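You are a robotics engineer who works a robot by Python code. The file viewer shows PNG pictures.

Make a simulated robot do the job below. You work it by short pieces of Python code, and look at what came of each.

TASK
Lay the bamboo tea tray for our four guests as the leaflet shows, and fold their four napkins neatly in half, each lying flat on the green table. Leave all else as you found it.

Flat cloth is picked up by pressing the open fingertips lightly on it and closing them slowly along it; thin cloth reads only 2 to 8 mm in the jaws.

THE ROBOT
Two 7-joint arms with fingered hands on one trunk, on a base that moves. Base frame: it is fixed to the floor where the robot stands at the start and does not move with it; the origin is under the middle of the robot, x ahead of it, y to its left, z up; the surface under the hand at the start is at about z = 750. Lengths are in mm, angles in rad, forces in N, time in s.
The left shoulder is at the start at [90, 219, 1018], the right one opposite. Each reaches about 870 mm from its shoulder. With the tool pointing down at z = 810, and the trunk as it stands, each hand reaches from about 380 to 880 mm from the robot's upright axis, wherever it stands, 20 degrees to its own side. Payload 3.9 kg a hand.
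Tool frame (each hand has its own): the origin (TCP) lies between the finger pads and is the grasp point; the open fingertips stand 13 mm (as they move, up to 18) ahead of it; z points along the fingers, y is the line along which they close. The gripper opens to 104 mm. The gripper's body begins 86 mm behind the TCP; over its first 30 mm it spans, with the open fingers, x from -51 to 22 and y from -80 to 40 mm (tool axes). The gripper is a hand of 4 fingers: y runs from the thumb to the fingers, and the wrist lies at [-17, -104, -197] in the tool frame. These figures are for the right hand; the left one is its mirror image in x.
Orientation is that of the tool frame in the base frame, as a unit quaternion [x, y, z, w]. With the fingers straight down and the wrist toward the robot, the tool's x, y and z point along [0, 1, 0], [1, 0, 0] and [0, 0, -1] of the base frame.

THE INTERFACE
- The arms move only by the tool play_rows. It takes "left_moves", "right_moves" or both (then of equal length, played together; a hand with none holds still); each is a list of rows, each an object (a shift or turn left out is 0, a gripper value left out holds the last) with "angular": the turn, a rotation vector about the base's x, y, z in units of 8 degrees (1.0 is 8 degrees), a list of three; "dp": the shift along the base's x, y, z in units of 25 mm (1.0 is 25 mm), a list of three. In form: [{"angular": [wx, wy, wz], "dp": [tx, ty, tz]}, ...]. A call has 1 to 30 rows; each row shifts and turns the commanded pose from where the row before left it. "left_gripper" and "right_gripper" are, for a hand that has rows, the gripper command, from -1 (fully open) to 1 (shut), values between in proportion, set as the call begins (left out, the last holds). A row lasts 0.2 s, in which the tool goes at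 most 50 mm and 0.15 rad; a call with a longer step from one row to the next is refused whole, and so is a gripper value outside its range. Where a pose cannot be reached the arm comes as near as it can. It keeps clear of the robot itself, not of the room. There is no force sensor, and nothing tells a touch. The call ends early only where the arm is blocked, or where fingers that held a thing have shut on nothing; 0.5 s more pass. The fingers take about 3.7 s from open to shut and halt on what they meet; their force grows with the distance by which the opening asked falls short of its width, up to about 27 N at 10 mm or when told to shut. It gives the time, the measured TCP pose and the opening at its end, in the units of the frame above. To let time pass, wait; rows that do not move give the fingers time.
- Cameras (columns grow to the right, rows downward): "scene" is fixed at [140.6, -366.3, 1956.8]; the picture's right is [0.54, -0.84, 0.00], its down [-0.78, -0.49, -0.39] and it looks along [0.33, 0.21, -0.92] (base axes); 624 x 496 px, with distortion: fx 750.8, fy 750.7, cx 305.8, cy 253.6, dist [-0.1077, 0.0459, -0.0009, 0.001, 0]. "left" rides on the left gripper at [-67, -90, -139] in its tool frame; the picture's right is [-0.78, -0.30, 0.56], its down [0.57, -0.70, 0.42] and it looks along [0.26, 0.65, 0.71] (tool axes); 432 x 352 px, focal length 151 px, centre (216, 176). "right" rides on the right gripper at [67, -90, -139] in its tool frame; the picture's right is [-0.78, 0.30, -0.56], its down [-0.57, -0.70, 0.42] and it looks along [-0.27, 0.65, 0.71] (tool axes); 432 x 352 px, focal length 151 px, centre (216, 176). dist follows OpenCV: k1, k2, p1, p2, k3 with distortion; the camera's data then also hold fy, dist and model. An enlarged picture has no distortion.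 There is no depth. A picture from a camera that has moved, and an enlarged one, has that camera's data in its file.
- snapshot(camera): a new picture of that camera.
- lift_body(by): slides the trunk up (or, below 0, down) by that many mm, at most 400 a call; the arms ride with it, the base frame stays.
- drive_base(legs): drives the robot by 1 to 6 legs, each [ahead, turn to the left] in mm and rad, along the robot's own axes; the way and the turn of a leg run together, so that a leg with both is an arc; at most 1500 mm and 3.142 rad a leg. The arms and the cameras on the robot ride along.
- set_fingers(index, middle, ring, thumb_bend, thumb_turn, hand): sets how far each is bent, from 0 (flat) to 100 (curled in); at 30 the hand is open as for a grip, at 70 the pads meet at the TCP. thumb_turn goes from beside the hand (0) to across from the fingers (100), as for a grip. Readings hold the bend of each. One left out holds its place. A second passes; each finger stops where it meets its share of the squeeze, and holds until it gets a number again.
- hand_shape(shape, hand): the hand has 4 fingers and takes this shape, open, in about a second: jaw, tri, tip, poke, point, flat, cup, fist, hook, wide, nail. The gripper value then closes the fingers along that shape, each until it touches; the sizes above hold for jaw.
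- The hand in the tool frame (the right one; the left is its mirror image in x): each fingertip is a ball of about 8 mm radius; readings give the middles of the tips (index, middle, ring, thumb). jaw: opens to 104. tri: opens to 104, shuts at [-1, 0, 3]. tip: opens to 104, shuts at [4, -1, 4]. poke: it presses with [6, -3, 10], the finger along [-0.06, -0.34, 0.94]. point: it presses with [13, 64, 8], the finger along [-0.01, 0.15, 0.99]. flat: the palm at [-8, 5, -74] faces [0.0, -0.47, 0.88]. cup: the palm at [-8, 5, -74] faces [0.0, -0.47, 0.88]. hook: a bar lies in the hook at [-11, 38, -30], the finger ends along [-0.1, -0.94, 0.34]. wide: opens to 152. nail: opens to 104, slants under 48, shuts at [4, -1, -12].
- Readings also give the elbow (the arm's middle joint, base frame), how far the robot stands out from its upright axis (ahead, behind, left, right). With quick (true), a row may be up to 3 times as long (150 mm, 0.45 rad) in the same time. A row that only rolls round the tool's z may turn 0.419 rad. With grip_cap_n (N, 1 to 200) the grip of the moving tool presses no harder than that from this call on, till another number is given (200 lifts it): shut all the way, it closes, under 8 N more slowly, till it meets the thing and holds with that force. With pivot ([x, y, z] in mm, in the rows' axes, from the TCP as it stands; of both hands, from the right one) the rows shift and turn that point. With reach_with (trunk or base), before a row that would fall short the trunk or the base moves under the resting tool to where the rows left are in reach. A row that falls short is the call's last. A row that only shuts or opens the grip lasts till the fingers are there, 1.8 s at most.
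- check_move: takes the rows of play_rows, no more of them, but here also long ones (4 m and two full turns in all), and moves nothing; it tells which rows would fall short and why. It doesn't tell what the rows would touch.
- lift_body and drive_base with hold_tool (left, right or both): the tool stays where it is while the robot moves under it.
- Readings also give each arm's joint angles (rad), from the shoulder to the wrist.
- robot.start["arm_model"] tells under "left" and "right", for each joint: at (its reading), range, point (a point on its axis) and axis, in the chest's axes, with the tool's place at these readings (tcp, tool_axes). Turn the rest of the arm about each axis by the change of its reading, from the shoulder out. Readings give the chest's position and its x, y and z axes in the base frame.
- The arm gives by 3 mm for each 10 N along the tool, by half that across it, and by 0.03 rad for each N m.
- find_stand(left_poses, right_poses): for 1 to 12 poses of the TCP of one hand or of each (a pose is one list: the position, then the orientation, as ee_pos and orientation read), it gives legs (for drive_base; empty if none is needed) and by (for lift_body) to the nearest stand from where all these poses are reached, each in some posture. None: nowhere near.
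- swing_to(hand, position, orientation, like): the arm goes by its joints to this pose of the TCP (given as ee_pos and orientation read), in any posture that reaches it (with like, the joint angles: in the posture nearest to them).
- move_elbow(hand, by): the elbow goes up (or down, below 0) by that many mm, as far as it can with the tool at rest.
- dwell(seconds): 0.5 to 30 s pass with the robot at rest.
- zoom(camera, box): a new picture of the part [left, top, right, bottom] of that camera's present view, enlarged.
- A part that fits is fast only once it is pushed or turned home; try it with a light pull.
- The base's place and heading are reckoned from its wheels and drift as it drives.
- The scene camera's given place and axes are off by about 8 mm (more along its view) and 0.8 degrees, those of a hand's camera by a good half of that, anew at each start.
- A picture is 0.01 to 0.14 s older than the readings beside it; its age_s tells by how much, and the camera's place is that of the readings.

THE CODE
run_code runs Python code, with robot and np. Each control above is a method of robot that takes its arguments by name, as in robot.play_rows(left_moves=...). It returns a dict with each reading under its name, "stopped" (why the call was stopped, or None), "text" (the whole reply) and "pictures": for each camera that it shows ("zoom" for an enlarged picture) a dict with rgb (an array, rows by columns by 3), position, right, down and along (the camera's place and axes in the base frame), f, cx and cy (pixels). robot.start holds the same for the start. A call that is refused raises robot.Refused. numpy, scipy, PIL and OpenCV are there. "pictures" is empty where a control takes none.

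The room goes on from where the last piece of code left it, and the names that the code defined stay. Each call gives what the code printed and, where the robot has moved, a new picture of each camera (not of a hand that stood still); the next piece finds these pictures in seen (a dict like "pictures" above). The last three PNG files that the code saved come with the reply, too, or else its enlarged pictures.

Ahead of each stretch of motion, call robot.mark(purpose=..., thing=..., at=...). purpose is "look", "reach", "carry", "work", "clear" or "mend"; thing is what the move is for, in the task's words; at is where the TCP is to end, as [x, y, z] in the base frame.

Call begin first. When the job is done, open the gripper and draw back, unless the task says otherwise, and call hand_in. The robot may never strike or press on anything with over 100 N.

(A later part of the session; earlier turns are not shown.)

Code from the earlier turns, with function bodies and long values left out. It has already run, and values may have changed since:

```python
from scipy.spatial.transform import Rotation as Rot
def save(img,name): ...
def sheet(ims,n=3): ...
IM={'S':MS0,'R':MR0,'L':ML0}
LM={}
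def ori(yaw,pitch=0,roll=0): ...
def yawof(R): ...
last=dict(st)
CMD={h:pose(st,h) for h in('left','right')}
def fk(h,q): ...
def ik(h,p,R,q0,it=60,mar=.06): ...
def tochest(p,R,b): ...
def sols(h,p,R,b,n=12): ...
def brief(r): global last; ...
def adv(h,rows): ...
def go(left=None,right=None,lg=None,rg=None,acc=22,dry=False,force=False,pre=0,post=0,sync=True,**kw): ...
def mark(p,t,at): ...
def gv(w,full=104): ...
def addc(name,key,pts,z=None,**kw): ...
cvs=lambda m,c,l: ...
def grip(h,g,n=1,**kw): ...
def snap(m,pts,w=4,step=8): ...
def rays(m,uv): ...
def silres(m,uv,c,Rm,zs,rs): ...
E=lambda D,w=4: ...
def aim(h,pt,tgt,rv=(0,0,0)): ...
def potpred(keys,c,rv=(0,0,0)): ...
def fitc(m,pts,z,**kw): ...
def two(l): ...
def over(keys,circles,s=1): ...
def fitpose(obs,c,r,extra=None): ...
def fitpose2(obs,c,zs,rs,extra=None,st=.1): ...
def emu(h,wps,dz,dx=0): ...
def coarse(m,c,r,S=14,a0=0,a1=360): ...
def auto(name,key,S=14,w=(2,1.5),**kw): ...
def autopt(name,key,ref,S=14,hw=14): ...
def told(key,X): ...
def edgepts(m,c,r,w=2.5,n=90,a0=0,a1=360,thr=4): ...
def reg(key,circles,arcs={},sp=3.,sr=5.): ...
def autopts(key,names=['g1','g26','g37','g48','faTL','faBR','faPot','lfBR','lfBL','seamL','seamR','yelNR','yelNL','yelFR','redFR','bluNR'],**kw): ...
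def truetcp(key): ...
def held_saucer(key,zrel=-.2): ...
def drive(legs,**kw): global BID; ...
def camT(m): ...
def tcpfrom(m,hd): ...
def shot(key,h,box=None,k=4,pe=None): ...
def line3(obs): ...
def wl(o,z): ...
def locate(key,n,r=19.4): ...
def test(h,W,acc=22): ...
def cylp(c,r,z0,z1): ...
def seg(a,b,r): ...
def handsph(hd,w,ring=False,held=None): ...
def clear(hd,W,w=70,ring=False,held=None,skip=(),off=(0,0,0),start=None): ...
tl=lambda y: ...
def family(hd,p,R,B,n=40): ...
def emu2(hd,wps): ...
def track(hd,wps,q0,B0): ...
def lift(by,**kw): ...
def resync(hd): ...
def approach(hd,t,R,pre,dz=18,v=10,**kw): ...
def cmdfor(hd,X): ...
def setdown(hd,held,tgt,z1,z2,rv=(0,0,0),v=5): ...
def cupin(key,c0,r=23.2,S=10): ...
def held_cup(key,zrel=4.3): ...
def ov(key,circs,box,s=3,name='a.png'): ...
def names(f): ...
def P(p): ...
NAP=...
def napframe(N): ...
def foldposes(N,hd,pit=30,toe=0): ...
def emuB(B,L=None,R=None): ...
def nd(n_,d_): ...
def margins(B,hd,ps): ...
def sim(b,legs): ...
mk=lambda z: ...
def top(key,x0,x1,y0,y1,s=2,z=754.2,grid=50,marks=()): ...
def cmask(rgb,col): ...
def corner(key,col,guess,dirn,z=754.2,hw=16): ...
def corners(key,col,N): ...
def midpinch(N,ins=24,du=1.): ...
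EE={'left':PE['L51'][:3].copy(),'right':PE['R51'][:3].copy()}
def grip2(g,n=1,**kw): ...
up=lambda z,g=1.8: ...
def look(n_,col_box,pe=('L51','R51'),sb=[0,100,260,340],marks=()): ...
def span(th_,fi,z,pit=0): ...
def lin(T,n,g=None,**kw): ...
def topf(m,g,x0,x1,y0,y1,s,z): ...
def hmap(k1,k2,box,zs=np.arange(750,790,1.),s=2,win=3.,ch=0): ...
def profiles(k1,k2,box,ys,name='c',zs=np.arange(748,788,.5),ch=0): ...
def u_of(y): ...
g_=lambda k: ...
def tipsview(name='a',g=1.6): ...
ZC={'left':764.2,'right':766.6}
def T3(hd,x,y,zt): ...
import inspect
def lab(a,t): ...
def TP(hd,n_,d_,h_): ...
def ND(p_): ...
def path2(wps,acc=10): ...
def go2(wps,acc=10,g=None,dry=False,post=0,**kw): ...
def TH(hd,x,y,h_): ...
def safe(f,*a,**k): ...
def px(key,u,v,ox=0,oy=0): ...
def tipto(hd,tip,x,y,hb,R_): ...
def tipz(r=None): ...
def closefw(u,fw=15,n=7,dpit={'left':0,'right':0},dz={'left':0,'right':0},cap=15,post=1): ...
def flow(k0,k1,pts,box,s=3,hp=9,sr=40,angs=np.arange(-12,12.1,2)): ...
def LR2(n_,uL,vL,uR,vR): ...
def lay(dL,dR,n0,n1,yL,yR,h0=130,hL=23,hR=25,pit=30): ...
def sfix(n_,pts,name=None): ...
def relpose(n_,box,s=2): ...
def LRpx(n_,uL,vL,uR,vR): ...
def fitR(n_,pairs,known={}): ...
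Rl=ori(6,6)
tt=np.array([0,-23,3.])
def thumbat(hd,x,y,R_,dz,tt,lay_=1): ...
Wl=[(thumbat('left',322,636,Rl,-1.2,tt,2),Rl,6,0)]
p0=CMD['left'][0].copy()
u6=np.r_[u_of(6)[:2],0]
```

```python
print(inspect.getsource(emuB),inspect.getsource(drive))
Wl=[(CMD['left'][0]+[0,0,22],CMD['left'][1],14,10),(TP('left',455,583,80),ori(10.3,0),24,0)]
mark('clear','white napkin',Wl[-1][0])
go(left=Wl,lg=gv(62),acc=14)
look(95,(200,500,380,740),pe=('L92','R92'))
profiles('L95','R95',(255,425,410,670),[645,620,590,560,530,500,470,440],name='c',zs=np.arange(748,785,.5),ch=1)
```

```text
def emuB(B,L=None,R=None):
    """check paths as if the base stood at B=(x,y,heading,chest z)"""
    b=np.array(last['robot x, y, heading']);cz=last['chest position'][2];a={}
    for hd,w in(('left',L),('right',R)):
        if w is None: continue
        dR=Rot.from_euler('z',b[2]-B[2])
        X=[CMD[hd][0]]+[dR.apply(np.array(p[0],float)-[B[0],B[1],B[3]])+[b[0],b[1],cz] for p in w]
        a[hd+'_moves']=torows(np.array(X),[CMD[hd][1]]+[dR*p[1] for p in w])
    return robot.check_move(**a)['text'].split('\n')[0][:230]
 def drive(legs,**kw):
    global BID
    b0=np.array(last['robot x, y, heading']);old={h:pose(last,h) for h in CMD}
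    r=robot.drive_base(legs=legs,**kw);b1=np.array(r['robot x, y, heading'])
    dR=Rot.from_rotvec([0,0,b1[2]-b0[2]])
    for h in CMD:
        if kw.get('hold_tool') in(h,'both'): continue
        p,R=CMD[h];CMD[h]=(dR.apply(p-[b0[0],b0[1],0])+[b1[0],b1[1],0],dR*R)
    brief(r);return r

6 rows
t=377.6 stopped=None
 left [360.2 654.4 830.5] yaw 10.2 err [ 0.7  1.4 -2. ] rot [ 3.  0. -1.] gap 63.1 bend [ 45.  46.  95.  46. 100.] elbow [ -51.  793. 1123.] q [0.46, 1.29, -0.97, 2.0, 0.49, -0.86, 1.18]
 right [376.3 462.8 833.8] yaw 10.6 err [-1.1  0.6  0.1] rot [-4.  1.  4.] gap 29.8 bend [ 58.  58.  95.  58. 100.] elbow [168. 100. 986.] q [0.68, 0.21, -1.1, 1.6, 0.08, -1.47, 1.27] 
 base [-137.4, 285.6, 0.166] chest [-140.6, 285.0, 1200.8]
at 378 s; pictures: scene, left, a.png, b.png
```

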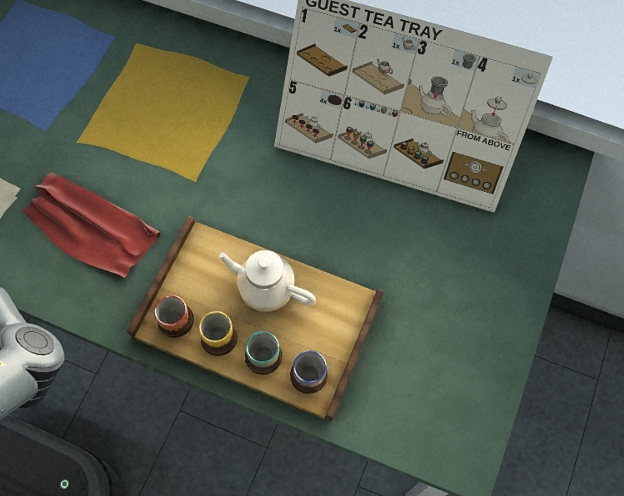

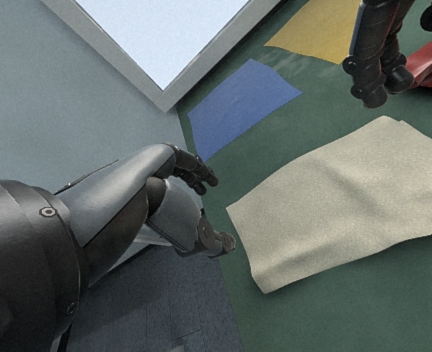

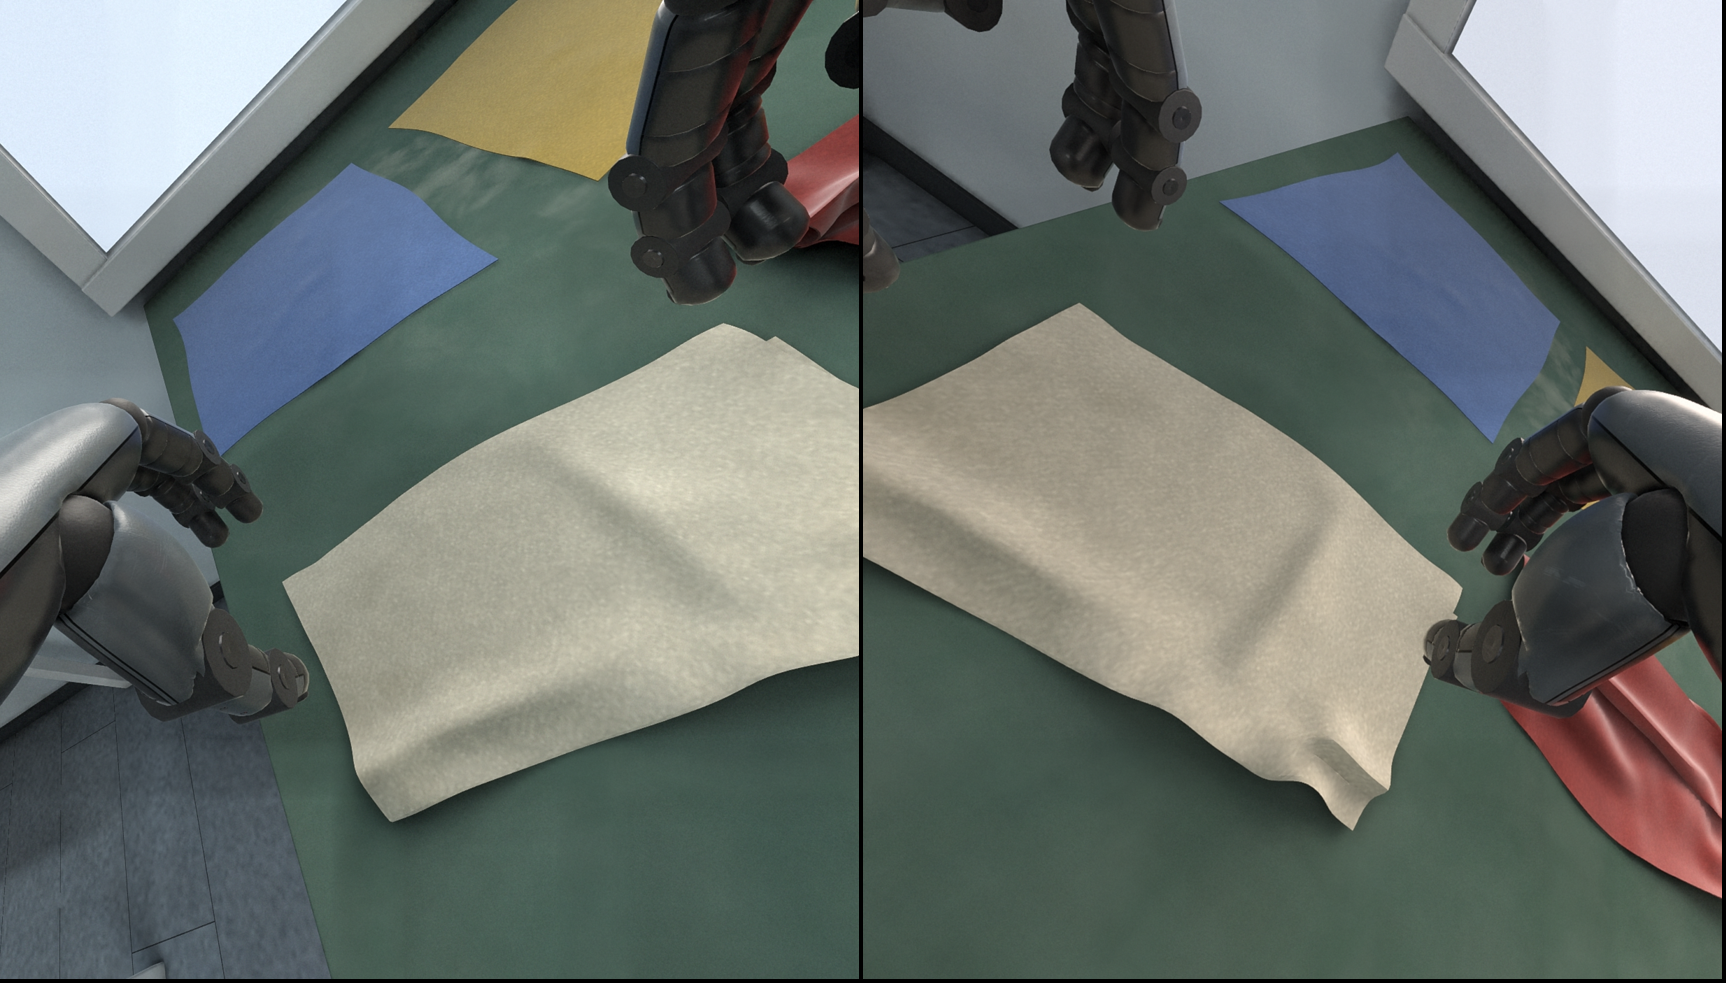

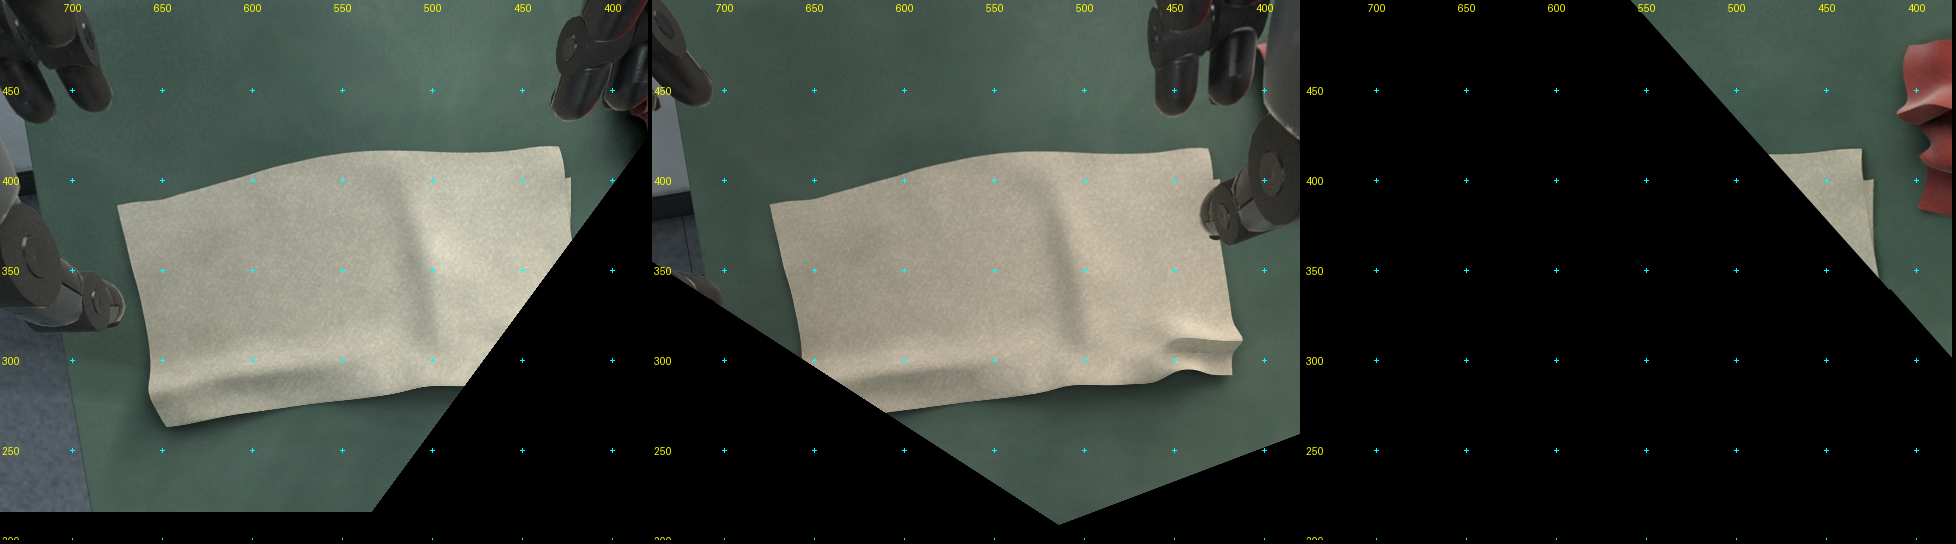

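View /workdir/runs/start0/c.png

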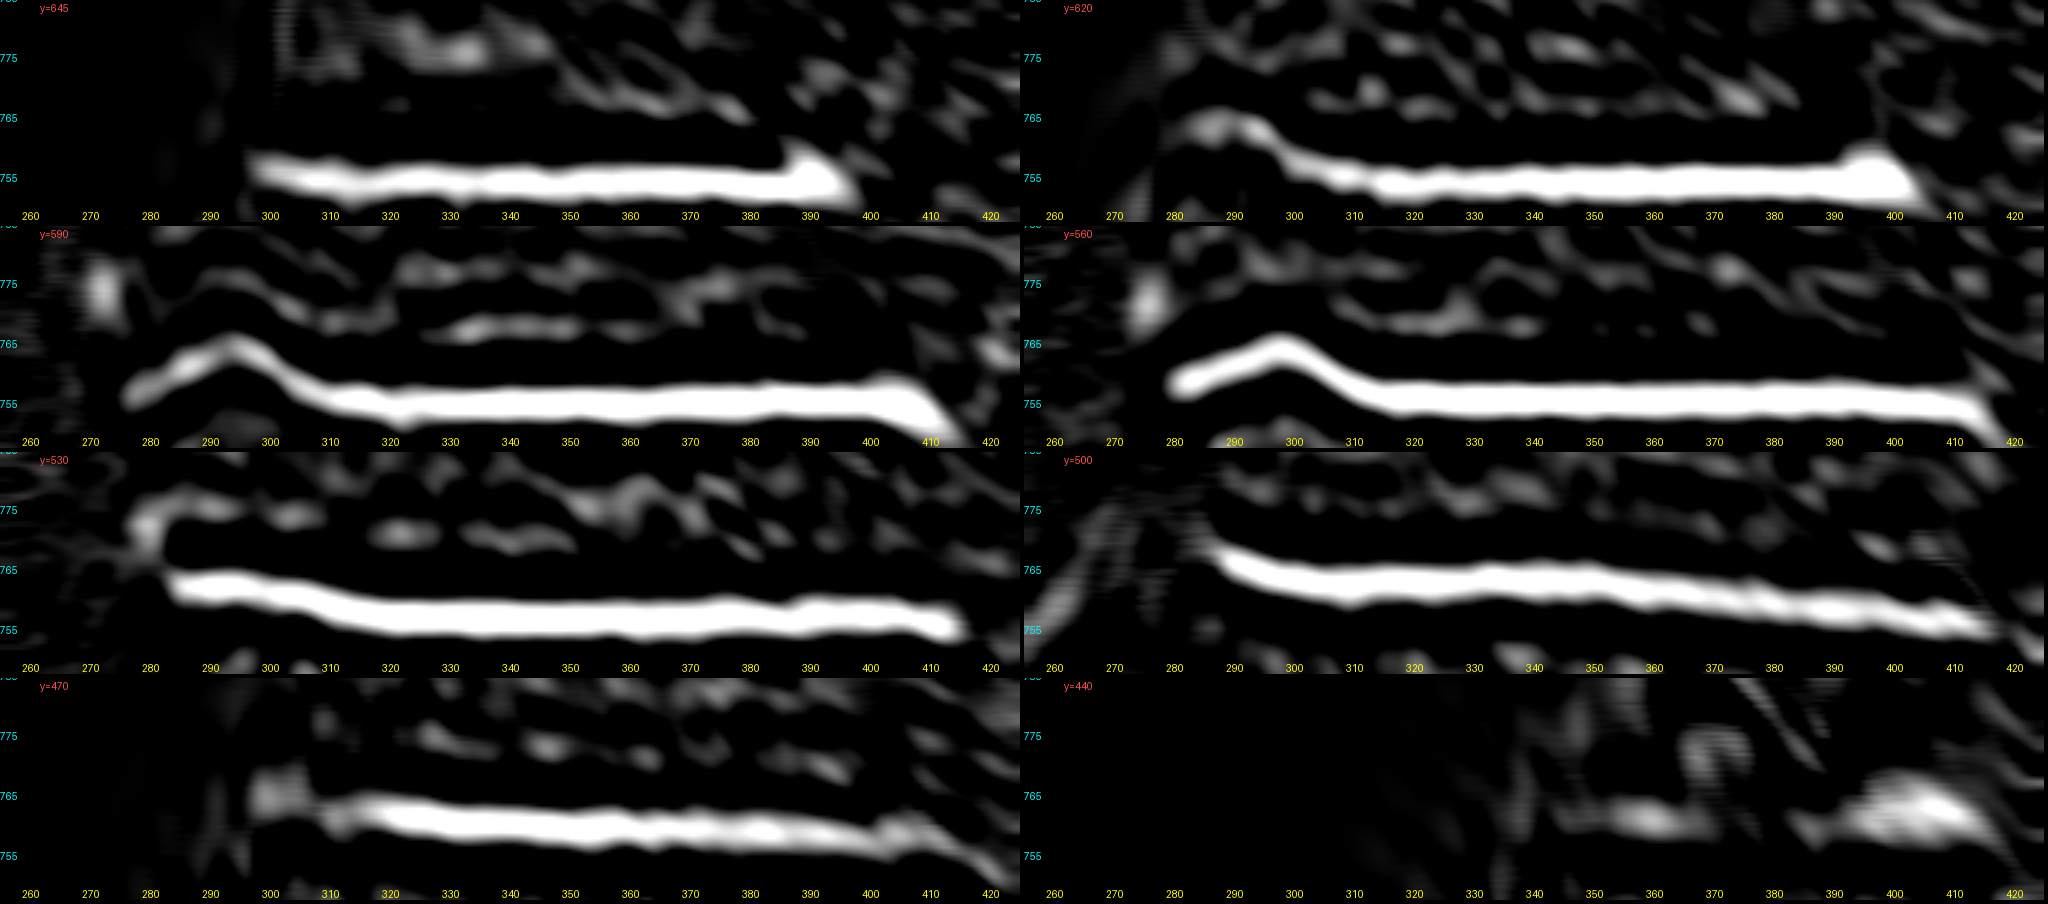

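```python
for k_ in('yellow','blue'): print(k_,midpinch(NAP[k_],ins=29,du=0))
b=np.array(last['robot x, y, heading'])
def chk(fw,cz=1200):
    B=(b[0]+fw*np.cos(b[2]),b[1]+fw*np.sin(b[2]),b[2],cz);print('fw',fw,cz)
    for nm,dl,dr,n0,n1 in(('blue',570,380,800,665),('yellow',274,84,840,705),('red',295,104,660,525)):
        nm_=545 if nm=='red' else 742
        L=[(TP('left',nm_,dl,12),ori(10)),(TP('left',n0,dl,150),ori(10)),(TP('left',n1,dl,23),ori(10,30))]
        R=[(TP('right',nm_,dr,12),ori(10)),(TP('right',n0,dr,150),ori(10)),(TP('right',n1,dr,23),ori(10,30))]
        print(' ',nm,emuB(B,L,R))
for fw in(140,180,220): chk(fw)
print(last['stands out'])
```

```text
yellow ({'right': array([718.6, 215.4]), 'left': array([679.9, 402.6])}, array([1. , 0.2, 0. ]), array([-0.2,  1. ,  0. ]), np.float64(11.693251529377761))
blue ({'right': array([659.2, 514.3]), 'left': array([634.3, 703.2])}, array([1. , 0.1, 0. ]), array([-0.1,  1. ,  0. ]), np.float64(7.510888800388509))
fw 140 1200
  blue every row is in reach
  yellow left hand would fall short: row 2 (row 2: the arm is stretched; short by 42.0 mm and 0.0 rad; another posture of the arm reaches the last pose; with reach_with the robot looks for a place from which the rows are in reach)
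  red every row is in reach
fw 180 1200
  blue every row is in reach
  yellow every row is in reach
  red every row is in reach
fw 220 1200
  blue every row is in reach
  yellow every row is in reach
  red every row is in reach
[630.0, 240.0, 560.0, 300.0]
at 378 s; pictures: scene
```

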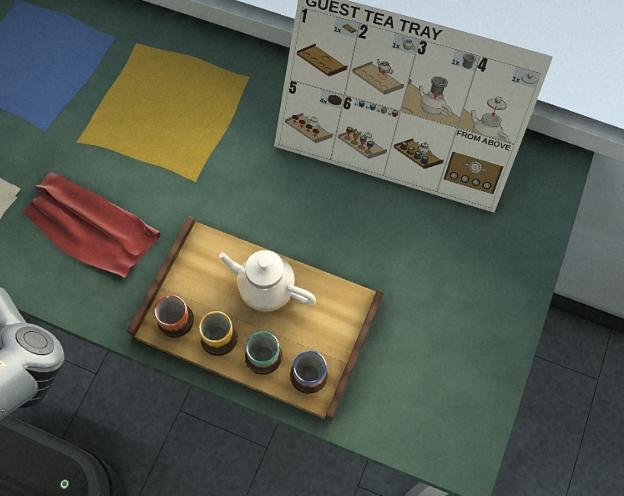

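```python
mark('reach','blue napkin',CMD['right'][0]+200*np.r_[np.cos(b[2]),np.sin(b[2]),0])
drive([[200,0]])
look(96,(470,830,430,790),pe=('L92','R92'))
print(list(LM.keys()));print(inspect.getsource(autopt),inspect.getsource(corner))
```

```text
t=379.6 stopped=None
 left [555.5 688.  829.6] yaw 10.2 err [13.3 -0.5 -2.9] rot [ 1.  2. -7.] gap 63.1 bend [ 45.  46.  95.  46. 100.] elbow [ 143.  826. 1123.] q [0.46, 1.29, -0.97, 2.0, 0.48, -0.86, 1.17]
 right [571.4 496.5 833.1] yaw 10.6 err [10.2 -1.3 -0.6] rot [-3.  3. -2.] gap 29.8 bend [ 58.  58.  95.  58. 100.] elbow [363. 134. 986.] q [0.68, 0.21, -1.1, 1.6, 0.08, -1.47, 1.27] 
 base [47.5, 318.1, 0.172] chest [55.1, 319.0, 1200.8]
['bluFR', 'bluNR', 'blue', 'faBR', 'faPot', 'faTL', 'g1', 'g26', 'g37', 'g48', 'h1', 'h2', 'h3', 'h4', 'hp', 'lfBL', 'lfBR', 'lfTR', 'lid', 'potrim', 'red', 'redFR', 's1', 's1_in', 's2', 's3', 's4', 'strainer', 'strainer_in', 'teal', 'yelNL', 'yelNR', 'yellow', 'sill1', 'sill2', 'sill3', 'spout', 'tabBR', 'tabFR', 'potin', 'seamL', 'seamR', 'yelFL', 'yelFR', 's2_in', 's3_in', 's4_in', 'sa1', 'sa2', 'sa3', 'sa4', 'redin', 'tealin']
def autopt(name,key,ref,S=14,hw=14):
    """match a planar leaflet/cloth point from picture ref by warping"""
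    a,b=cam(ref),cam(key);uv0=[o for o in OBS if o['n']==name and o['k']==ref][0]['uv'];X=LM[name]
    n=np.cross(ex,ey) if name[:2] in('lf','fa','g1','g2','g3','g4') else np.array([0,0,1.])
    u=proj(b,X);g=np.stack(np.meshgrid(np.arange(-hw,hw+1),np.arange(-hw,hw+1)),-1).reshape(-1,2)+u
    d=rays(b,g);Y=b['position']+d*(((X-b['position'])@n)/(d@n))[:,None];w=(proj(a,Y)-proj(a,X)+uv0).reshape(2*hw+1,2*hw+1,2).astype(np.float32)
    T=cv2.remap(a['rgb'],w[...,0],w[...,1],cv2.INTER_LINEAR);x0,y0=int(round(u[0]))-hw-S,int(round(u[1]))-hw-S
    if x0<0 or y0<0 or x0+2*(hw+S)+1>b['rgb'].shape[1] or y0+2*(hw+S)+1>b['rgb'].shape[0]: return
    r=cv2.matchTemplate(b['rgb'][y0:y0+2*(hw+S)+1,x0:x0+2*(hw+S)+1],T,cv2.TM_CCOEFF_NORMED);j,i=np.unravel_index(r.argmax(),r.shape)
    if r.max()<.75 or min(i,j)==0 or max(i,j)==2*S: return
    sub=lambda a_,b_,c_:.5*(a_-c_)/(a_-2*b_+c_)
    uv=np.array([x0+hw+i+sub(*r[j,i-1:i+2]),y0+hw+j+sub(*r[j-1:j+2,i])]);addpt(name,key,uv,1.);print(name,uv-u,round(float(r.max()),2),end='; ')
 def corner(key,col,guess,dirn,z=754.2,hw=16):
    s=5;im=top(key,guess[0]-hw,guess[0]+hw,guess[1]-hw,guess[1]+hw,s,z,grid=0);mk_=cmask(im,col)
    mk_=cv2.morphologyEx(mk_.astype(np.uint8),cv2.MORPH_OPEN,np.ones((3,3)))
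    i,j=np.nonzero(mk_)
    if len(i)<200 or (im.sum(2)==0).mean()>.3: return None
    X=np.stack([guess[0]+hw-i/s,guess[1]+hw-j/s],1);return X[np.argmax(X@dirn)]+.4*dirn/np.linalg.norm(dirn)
at 380 s; pictures: scene, right, left, a.png, b.png
```

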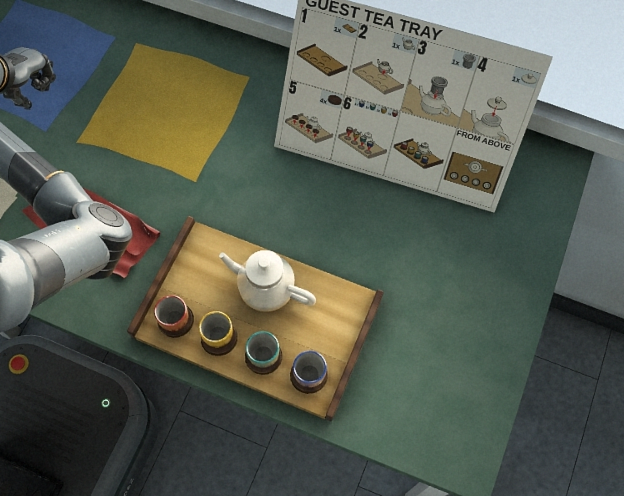

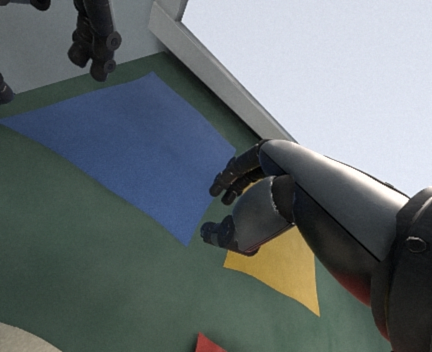

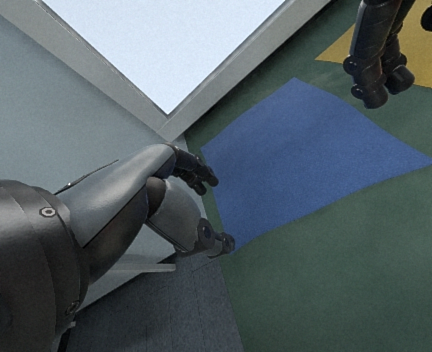

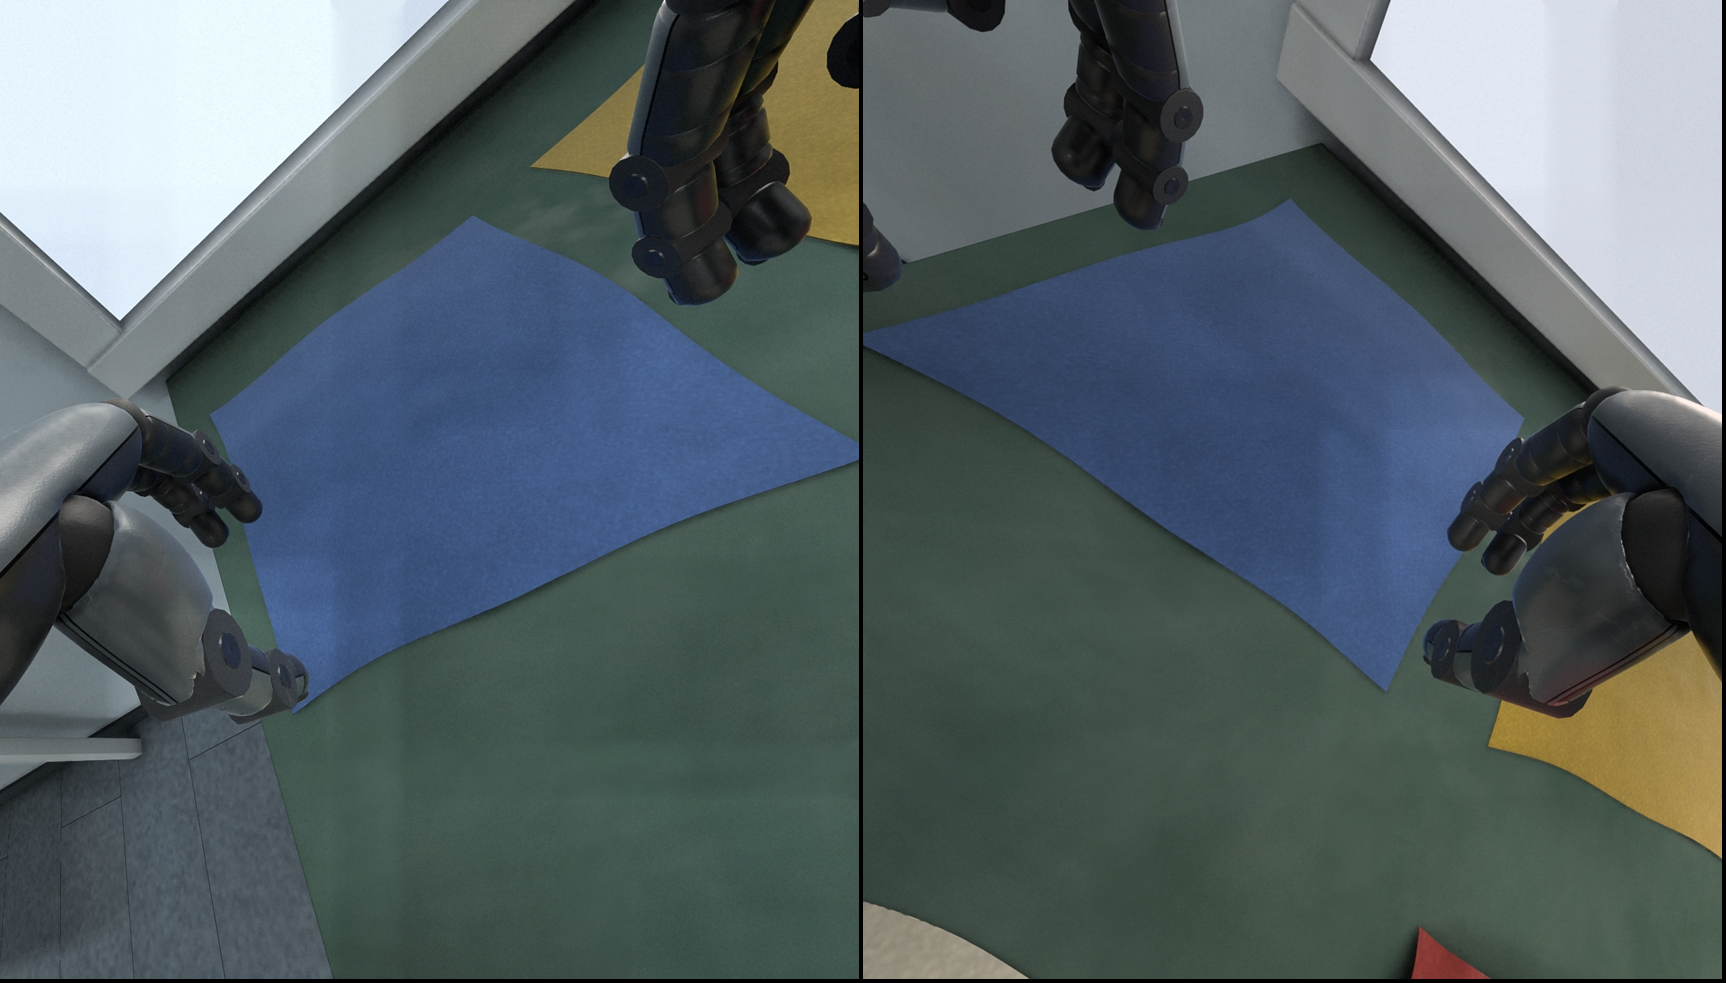

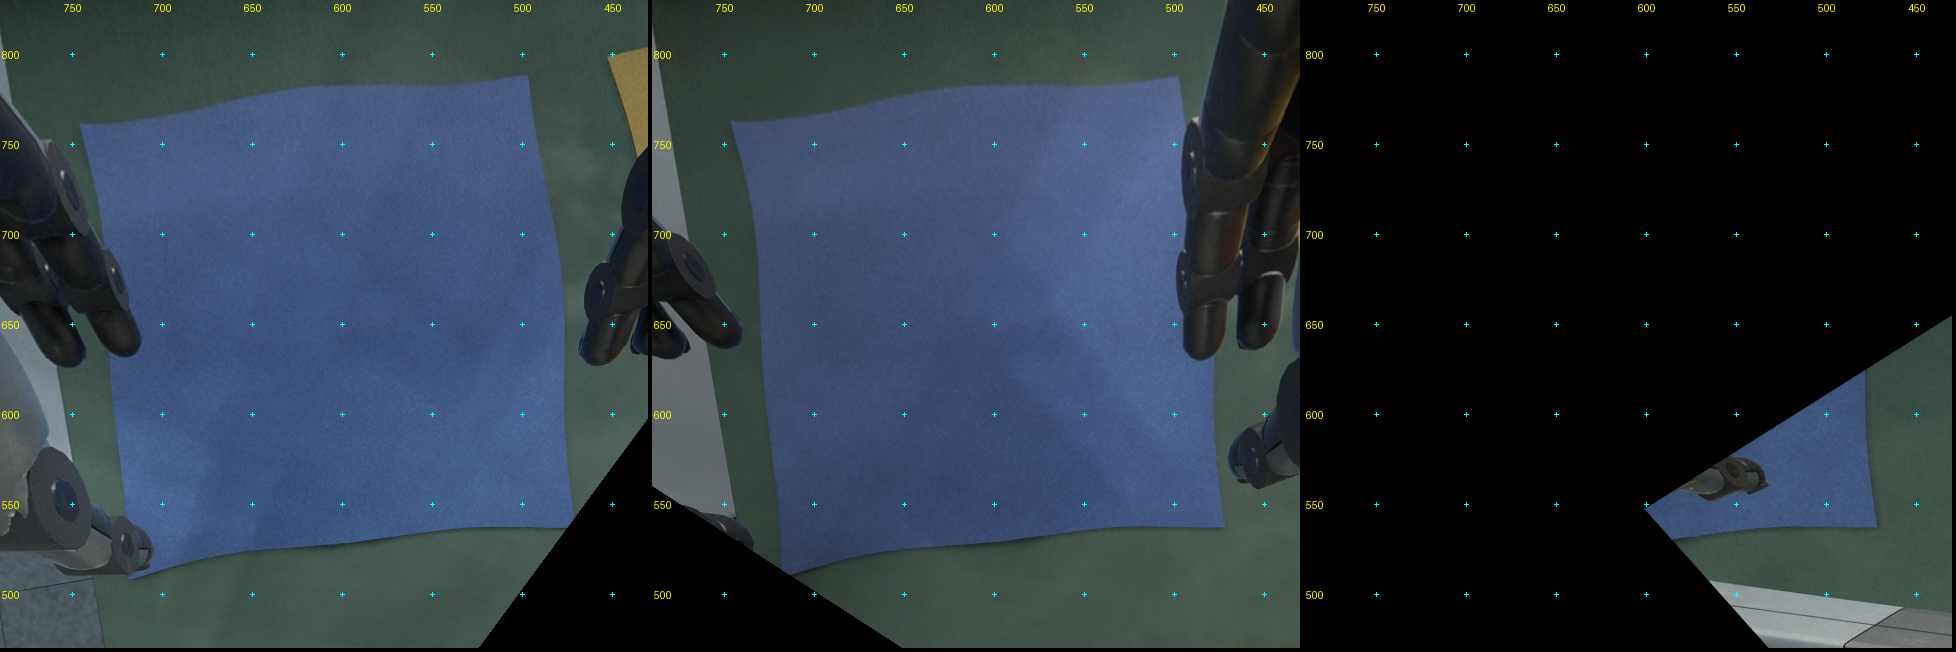

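```python
prev={'left':([.7,1.4,-2.0],[1,0,-1]),'right':([-1.1,.6,.1],[-4,1,4])}
for hd in('left','right'):
    p_,R_=resync(hd);print(hd,p_.round(1),yawof(R_))
    CMD[hd]=(p_-prev[hd][0],Rot.from_rotvec(-np.array(prev[hd][1])/1000)*R_)
cb={k:corners(k,'blue',{'NR':(538,472),'FR':(788,498),'FL':(762,746),'NL':(509,718)}) for k in('L96','R96')}
for k,hd in(('L96','left'),('R96','right')): print(hd,(truetcp(k)[0]-IM[k]['tp']).round(1),EE[hd])
```

```text
left [555.5 688.4 829.9] 10.173203686614631
right [571.3 496.7 833.2] 10.465082789488864
L96 blue {'FR': array([789.1, 497.1]), 'FL': array([761.7, 745.9]), 'NR': None, 'NL': array([507.9, 718.5])}
R96 blue {'FR': array([779.7, 481.9]), 'FL': array([763.1, 746.5]), 'NR': array([537.3, 471.9]), 'NL': None}
left [-9.6 -4.   2.7] [-9.4 -1.6  1.7]
right [-9.  -3.7  0.2] [-9.2 -5.3  0.5]
at 380 s; pictures: none, as the robot has not moved
```

```python
EE['left'][:2]=[-9.6,-3.6];EE['right'][:2]=[-9.0,-3.9]
NAP['blue']={'NR':(537.4,472),'FR':(788.8,497.3),'FL':(762.2,746.2),'NL':(508.2,718.5)}
PB,uB,vB,yb=midpinch(NAP['blue'],ins=26,du=2.5);print(PB,yb)
RbL,RbR=ori(yb,0.4),ori(yb,1.0)
zl,zr=ZC['left']+2.1,ZC['right']-.1
W=[(T3('left',*(PB['left']-8*uB[:2]),zl+36),RbL,T3('right',*(PB['right']-8*uB[:2]),zr+36),RbR,22,14),
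   (T3('left',*PB['left'],zl+5),RbL,T3('right',*PB['right'],zr+5),RbR,14,0),
   (T3('left',*PB['left'],zl-2.2),RbL,T3('right',*PB['right'],zr-2.0),RbR,3.5,0)]
mark('reach','blue napkin',W[-1][2])
go2(W,acc=12,g=gv(60));tipz()
look(97,(470,830,430,790),pe=('L92','R92'));tipsview('c',1.6)
```

```text
{'right': array([662.7, 510.8]), 'left': array([640.6, 706.8])} 6.4264957965090055
10 rows; hand distance 192.1..197.3 
t=382.0 stopped=None
 left [650.4 711.4 763.6] yaw 6.3 err [ 0.2  1.  -0.5] rot [ 1. -6. -2.] gap 59.8 bend [ 47.  47.  95.  47. 100.] elbow [ 217.  780. 1072.] q [0.64, 0.96, -1.06, 1.46, 0.6, -0.67, 0.89]
 right [669.8 515.2 766.1] yaw 6.9 err [-1.9  0.5  1.6] rot [-1.  3.  8.] gap 58.5 bend [ 47.  47.  95.  48. 100.] elbow [ 375.  199. 1014.] q [0.84, 0.03, -1.09, 0.97, 0.13, -1.11, 1.29] 
 base [47.4, 318.1, 0.172] chest [53.5, 318.7, 1200.9]
left tips(index,middle,thumb) true [[680.0, 702.3, 761.6], [677.5, 722.5, 761.1], [603.9, 703.3, 761.7]]
right tips(index,middle,thumb) true [[696.2, 526.0, 763.6], [699.8, 505.0, 763.5], [622.8, 507.0, 762.2]]
at 382 s; pictures: scene, right, left, a.png, b.png, c.png
```

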